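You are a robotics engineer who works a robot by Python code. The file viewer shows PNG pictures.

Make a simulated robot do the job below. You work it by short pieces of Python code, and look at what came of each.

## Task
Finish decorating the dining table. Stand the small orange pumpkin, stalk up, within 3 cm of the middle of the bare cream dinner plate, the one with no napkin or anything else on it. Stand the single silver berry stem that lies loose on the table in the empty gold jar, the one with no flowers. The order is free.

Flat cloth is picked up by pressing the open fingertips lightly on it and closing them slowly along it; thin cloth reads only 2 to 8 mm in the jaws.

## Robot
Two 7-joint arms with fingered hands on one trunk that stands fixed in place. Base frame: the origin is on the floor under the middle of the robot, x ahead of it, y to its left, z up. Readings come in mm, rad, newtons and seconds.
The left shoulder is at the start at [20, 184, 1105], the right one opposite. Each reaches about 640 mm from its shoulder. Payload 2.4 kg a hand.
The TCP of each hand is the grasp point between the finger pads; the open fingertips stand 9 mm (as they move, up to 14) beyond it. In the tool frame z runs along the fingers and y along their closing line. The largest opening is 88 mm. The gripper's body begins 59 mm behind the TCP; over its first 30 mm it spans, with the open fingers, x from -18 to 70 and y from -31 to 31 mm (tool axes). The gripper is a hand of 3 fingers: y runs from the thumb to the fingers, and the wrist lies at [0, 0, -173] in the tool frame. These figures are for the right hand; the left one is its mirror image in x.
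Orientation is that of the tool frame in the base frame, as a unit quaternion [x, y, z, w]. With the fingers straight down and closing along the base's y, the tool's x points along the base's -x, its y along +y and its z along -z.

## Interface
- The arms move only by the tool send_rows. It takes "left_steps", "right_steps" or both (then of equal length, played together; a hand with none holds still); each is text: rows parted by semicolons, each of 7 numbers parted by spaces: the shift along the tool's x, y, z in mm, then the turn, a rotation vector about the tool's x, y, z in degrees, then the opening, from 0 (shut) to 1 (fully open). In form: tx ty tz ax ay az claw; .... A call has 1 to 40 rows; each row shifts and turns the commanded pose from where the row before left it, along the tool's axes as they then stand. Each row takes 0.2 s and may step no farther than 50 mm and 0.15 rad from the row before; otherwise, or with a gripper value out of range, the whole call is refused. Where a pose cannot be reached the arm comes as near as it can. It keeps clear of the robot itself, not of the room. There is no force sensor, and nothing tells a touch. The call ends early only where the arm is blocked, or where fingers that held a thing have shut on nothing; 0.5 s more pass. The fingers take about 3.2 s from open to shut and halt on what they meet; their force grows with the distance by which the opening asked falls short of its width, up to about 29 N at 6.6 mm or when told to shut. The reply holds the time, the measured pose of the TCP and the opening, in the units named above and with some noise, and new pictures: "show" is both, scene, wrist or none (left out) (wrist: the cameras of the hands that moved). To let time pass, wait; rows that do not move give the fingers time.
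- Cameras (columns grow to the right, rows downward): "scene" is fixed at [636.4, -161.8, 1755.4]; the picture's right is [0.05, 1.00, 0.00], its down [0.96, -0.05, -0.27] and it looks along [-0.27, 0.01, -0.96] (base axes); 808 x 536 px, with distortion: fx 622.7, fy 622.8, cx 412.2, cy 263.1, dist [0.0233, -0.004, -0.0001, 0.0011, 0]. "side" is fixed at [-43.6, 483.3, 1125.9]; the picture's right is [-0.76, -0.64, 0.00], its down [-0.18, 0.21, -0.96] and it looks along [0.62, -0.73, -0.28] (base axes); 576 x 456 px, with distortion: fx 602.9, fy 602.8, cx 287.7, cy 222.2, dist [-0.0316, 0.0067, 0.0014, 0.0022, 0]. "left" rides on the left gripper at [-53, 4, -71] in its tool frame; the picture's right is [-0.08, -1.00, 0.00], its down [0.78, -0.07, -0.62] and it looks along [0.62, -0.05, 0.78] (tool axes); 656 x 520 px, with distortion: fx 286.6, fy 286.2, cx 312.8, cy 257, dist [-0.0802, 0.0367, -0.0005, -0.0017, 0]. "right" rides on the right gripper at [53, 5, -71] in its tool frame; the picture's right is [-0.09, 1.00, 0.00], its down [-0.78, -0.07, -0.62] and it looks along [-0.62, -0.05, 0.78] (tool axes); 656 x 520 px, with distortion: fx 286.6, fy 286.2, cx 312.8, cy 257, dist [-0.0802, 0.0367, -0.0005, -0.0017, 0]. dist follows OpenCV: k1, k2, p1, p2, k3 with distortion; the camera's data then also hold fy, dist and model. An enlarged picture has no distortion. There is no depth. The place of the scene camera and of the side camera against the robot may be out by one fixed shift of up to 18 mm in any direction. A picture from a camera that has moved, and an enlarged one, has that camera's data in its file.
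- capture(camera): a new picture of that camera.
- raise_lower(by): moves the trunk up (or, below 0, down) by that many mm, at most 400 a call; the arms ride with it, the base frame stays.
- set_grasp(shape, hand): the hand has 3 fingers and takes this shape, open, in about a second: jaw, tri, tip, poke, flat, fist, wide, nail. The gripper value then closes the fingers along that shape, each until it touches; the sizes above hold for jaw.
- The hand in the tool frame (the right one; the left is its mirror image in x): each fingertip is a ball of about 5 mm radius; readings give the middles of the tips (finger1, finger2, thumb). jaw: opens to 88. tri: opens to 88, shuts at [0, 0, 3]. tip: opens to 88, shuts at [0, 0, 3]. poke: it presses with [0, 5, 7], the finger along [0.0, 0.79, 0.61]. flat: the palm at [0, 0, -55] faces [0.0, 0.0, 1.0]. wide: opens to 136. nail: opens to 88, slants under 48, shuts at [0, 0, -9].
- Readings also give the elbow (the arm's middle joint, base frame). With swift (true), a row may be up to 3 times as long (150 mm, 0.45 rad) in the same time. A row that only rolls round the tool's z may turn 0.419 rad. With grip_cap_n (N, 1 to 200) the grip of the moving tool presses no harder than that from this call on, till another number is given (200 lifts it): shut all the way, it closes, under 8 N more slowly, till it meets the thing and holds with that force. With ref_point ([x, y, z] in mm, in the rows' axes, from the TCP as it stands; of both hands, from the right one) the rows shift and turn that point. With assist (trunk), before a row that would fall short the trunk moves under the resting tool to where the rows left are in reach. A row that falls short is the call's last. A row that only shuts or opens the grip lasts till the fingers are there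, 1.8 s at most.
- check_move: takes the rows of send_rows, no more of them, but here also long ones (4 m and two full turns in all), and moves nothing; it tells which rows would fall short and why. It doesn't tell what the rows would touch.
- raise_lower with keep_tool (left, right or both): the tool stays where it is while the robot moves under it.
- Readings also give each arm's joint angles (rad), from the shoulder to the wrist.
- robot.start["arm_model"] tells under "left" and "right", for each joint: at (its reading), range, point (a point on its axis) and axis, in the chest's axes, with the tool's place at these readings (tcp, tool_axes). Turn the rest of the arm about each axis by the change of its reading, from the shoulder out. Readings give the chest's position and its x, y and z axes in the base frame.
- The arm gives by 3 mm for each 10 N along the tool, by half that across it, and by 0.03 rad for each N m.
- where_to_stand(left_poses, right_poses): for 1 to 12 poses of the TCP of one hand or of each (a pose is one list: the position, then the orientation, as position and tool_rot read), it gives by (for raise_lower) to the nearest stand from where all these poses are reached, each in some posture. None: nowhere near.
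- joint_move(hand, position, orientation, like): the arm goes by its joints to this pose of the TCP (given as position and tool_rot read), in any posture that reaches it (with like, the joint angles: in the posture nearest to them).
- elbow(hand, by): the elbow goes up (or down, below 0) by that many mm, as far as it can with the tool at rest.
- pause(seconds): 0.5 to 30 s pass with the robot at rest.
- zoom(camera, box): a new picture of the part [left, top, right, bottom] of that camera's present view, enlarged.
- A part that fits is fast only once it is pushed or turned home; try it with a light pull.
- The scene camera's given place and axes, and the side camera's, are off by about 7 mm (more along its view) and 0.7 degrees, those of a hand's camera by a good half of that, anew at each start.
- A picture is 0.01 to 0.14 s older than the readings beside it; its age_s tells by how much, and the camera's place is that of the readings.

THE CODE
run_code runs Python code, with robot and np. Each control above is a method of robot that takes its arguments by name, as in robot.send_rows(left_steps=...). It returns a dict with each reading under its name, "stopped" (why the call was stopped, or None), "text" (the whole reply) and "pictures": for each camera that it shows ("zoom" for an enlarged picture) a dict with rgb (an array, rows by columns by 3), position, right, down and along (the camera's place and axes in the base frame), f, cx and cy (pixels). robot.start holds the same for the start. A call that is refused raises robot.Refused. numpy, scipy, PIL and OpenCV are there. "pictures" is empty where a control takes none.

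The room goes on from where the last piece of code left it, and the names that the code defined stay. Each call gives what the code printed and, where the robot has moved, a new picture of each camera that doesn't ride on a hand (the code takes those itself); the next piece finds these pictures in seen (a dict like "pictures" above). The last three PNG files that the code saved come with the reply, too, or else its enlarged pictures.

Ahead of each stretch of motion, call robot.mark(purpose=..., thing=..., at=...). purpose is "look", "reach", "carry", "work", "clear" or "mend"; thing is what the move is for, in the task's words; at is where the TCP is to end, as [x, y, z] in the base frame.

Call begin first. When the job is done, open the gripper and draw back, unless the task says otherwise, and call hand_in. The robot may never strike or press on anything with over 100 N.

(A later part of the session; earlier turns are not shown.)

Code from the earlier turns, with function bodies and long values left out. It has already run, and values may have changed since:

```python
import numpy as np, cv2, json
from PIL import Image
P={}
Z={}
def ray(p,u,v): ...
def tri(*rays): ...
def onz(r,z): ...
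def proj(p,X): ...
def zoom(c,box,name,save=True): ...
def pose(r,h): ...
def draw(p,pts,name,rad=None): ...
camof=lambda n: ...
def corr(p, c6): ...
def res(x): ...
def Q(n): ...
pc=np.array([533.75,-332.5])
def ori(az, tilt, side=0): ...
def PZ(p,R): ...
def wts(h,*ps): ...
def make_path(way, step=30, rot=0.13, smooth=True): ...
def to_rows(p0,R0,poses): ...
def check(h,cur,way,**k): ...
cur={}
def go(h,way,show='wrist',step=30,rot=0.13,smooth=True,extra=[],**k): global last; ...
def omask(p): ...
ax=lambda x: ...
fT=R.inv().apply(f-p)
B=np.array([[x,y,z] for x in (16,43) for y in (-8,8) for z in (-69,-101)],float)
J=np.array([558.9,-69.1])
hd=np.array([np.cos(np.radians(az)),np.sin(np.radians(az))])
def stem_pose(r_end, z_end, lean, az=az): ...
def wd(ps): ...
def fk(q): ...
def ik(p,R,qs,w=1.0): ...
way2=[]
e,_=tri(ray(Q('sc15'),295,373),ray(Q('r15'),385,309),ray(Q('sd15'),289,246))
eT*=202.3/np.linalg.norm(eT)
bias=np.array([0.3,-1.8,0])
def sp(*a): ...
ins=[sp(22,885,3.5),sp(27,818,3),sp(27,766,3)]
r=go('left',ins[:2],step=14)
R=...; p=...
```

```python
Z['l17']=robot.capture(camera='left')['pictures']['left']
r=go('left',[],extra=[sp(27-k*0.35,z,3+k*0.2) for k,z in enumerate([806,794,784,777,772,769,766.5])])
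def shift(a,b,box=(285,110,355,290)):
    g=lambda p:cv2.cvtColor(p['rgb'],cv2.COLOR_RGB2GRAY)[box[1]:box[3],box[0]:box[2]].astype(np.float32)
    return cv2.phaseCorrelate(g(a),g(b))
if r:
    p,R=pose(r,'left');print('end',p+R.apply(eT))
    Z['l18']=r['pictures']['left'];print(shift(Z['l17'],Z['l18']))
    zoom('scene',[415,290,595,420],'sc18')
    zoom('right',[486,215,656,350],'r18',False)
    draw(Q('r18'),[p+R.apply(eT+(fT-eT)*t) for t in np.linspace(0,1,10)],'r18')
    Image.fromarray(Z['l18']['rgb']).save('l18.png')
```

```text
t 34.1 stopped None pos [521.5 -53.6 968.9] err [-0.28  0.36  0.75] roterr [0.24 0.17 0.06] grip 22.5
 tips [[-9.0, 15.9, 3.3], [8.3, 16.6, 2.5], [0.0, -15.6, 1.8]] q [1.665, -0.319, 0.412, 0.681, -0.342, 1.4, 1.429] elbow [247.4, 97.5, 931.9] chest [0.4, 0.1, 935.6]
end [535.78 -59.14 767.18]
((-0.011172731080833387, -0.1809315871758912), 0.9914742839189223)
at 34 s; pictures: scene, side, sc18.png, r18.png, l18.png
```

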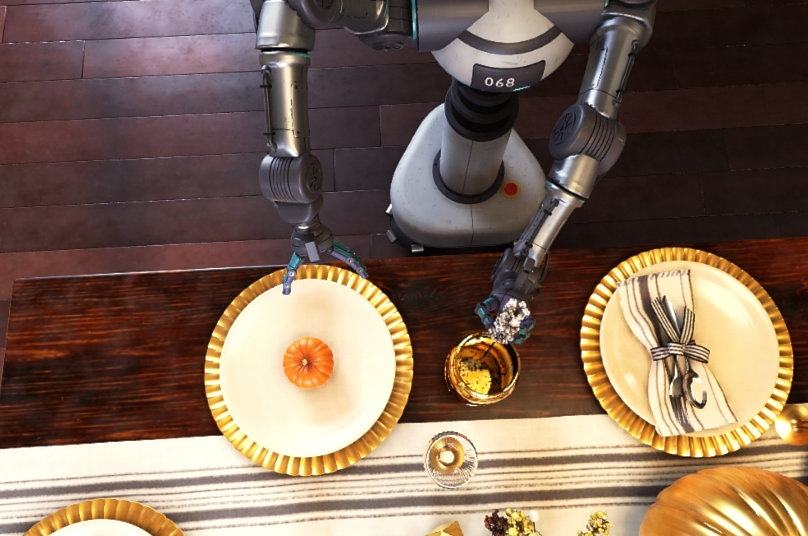

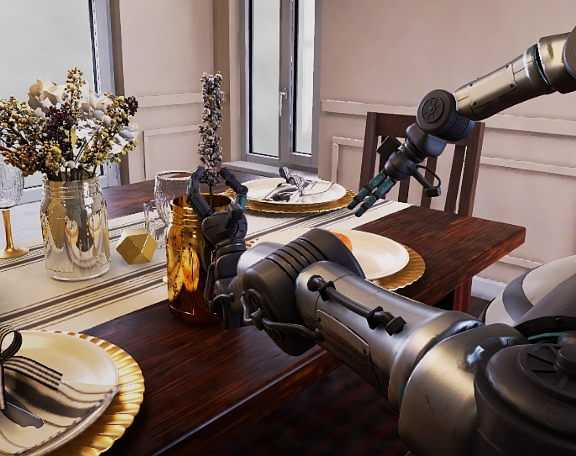

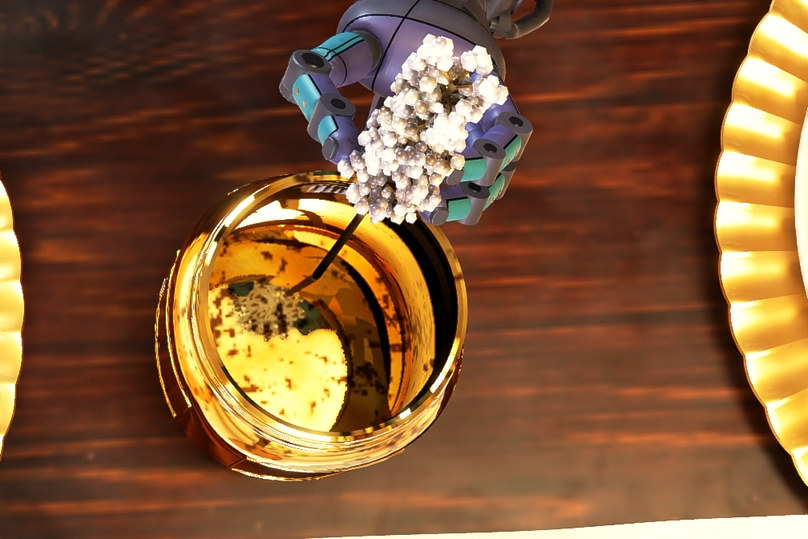

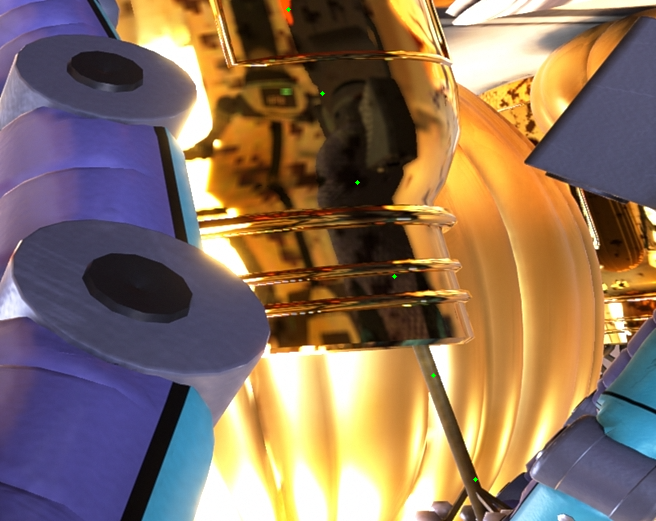

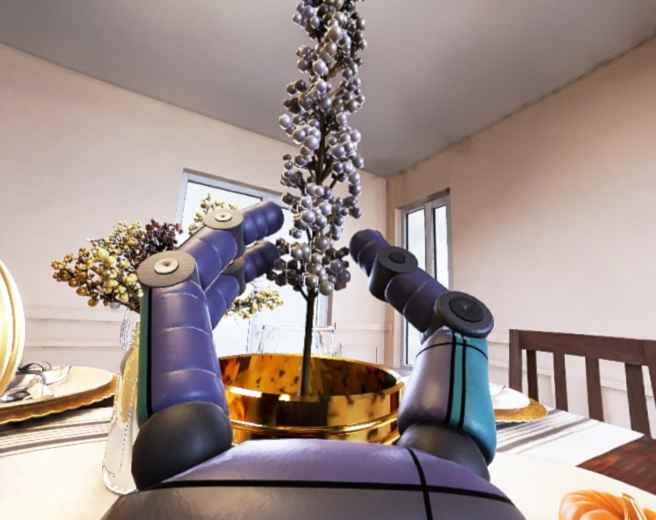

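```python
robot.mark(purpose='clear',thing='silver berry stem',at=[420,20,960])
p0,R0,_=cur['left']
r=go('left',[],extra=[(p0,R0,c) for c in [0.36,0.46,0.58,0.75]])
Z['l19']=r['pictures']['left'];Image.fromarray(Z['l19']['rgb']).save('l19.png')
zoom('scene',[415,290,595,420],'sc19')
```

```text
t 37.2 stopped None pos [521.6 -53.5 969. ] err [-0.18  0.46  0.85] roterr [0.24 0.17 0.06] grip 64.8
 tips [[-7.8, 38.0, 1.8], [8.1, 37.5, 4.4], [-0.6, -39.3, 2.8]] q [1.665, -0.319, 0.412, 0.681, -0.342, 1.4, 1.429] elbow [247.4, 97.5, 931.9] chest [0.4, 0.1, 935.6]
at 37 s; pictures: scene, side, l19.png, sc19.png
```

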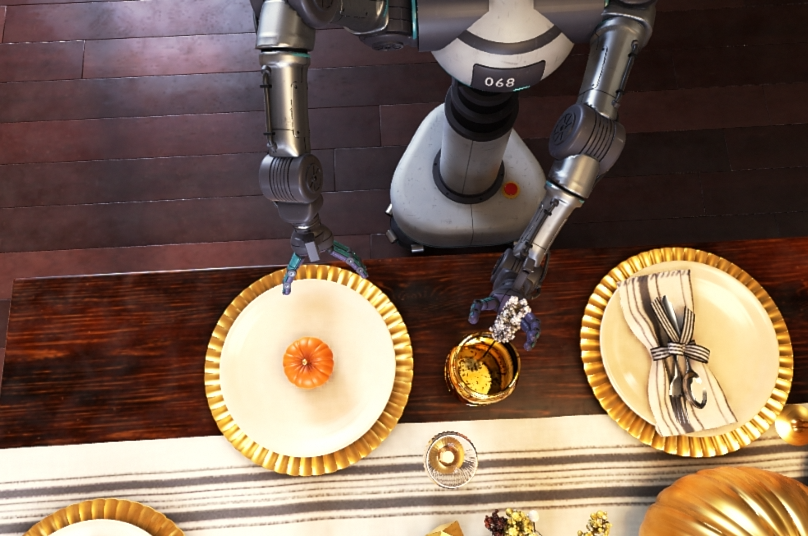

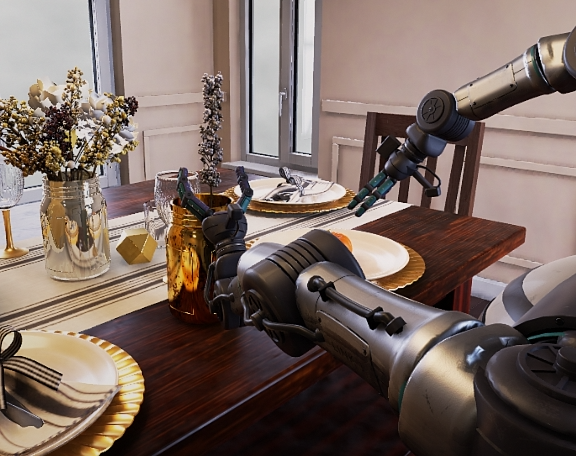

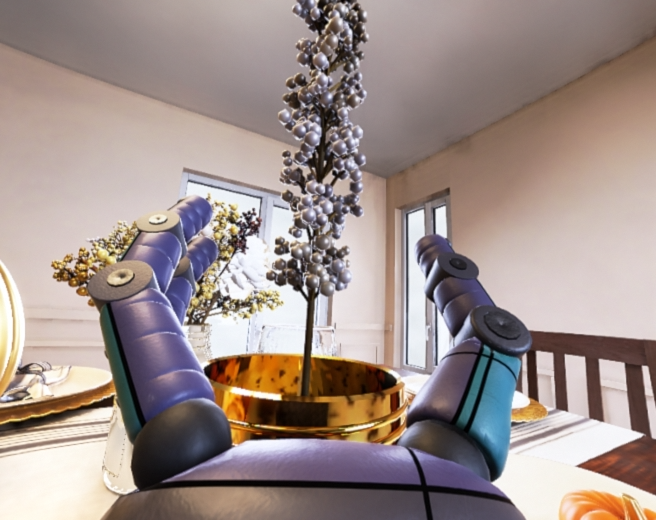

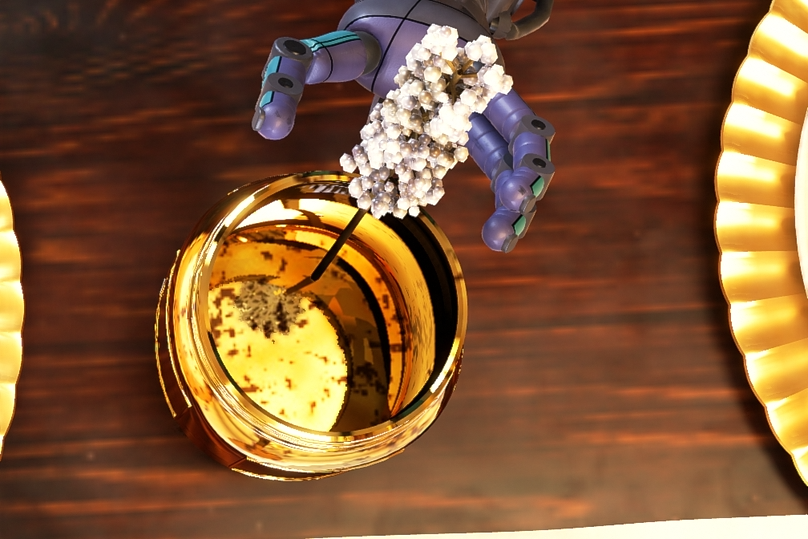

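```python
robot.mark(purpose='clear',thing='silver berry stem',at=[415,40,1000])
r=go('left',[(p0+np.r_[-hd*55,5],R0,1.0),([415,40,1000],ori(-22,128),1.0)],step=18)
if r:
    zoom('scene',[400,260,640,420],'sc20')
    zoom('right',[430,100,656,520],'r20')
    Z['l20']=r['pictures']['left'];Image.fromarray(Z['l20']['rgb']).save('l20.png')
```

```text
t 39.5 stopped None pos [ 413.4   41.3 1001.1] err [-1.6  1.3  1.1] roterr [ 0.04  0.13 -0.34] grip 87.8
 tips [[-7.9, 49.5, 2.9], [8.2, 48.9, 3.7], [0.0, -50.0, 3.3]] q [2.302, 0.103, 0.482, 2.04, -0.354, 1.799, 1.215] elbow [215.5, 198.3, 1076.0] chest [0.4, -0.0, 935.7]
at 39 s; pictures: scene, side, sc20.png, r20.png, l20.png
```

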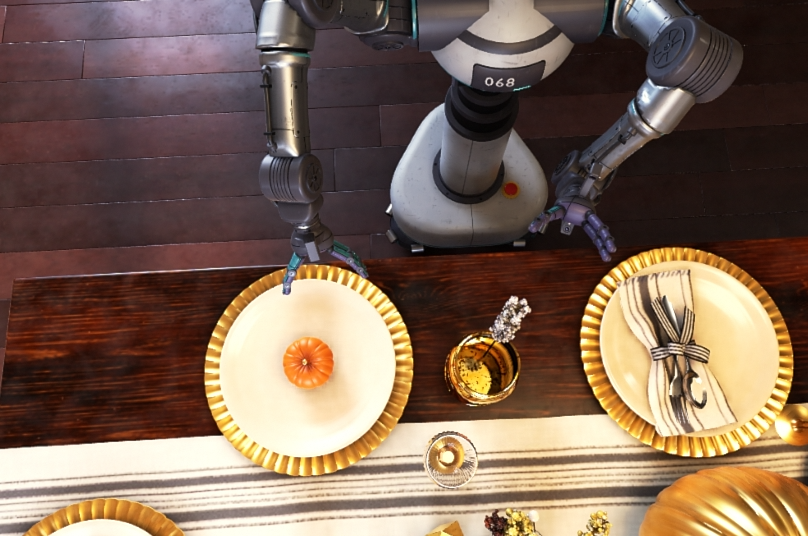

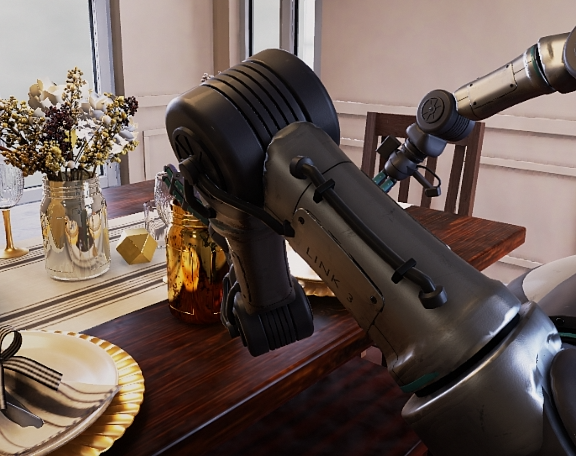

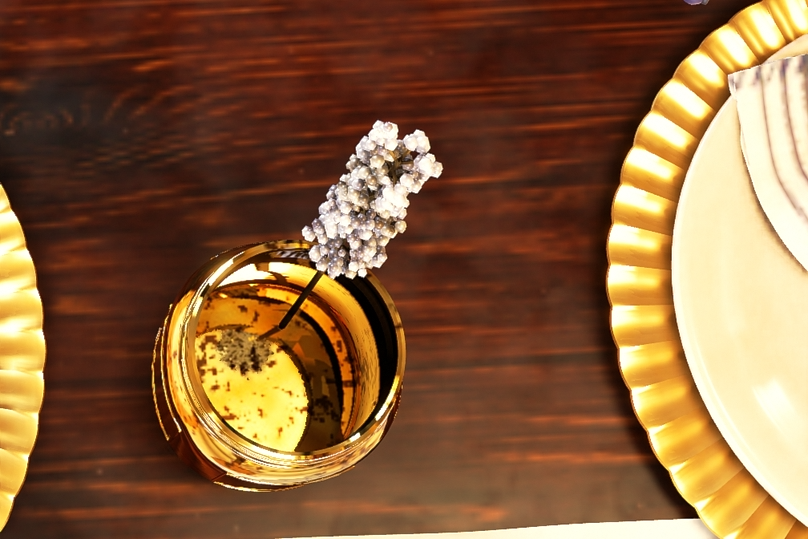

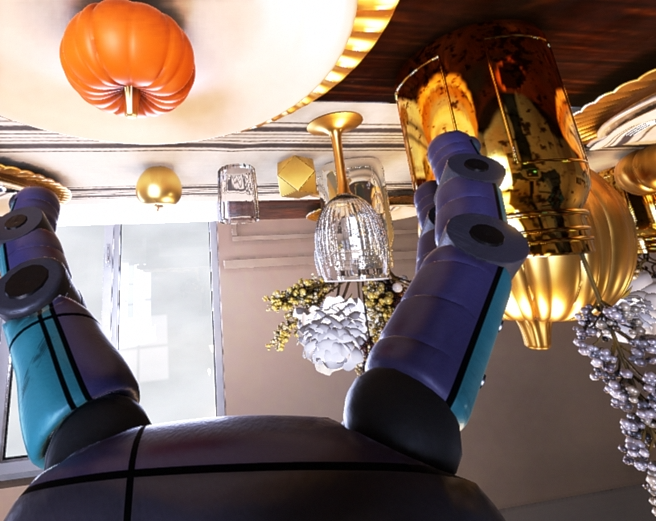

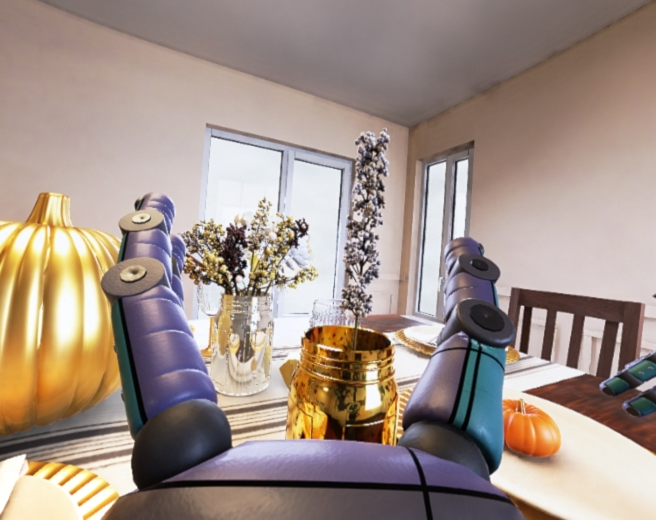

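```python
robot.pause(seconds=2)
a=Z['sc20'];b=zoom('scene',[400,260,640,420],'sc21',False)
print('stem drift px',shift(a,b,(290,110,450,290)))
n=robot.capture(camera='scene')['pictures']['scene']
for nm,bx in [('jar',(440,365,525,410)),('glass',(418,428,482,492)),('left plate',(585,270,795,460)),('bare plate',(200,400,415,480)),('flowers',(470,500,620,536))]:
    print(nm,np.round(shift(P['scene'],n,bx)[0],2))
q=zoom('scene',[140,255,480,485],'sc22')
im=q['rgb'].astype(int);m=(im[...,0]-im[...,1]>65);m[:170]=0;m[340:]=0;m[:,:320]=0;m[:,480:]=0
v,u=np.nonzero(m);X=onz(ray(Q('sc22'),(u.min()+u.max())/2,(v.min()+v.max())/2),795);print(X,np.linalg.norm(X[:2]-pc))
```

```text
stem drift px ((0.0036613387929094188, 0.0001882991997206318), 0.9957090200483799)
jar [-0.03  0.47]
glass [ 0.06 -0.  ]
left plate [0.01 0.01]
bare plate [ 0.02 -0.03]
flowers [ 0.02 -0.01]
[ 530.9 -331.5  795. ] 3.0154809859531038
at 41 s; pictures: scene, side, sc22.png
```

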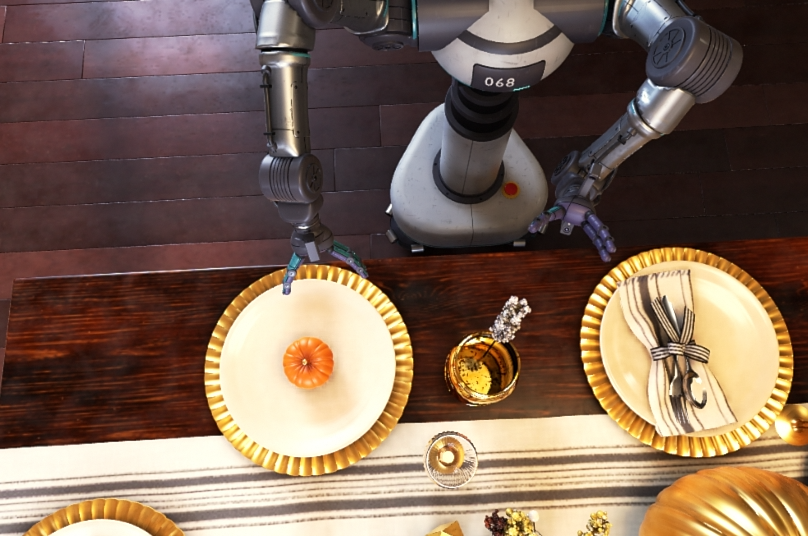

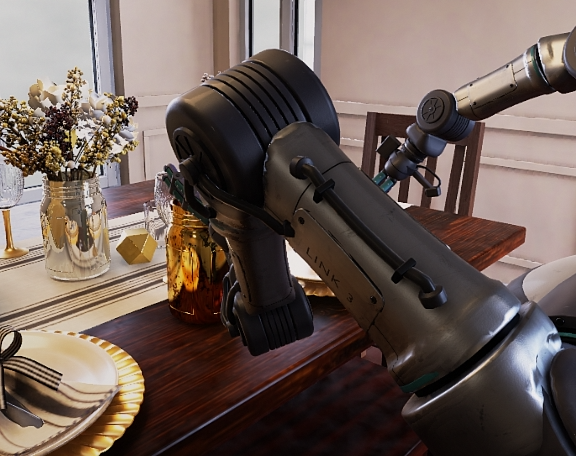

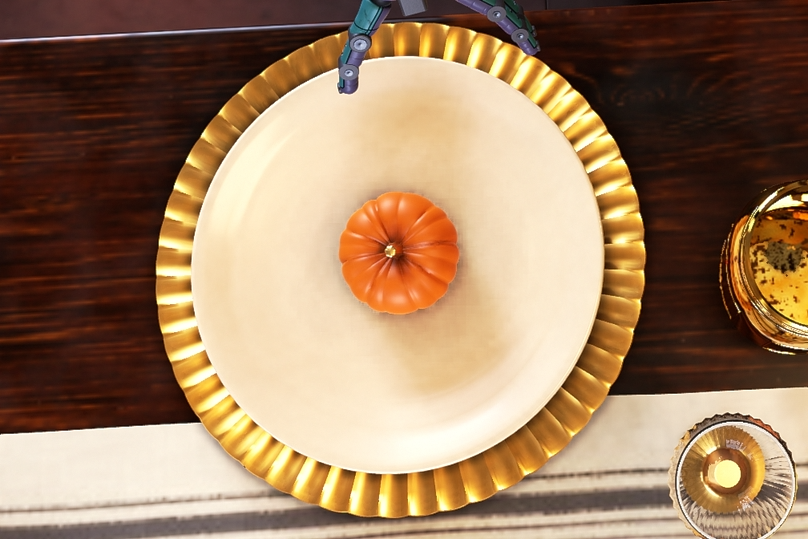

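Request:
hand_in()

```text
Handed in.
```

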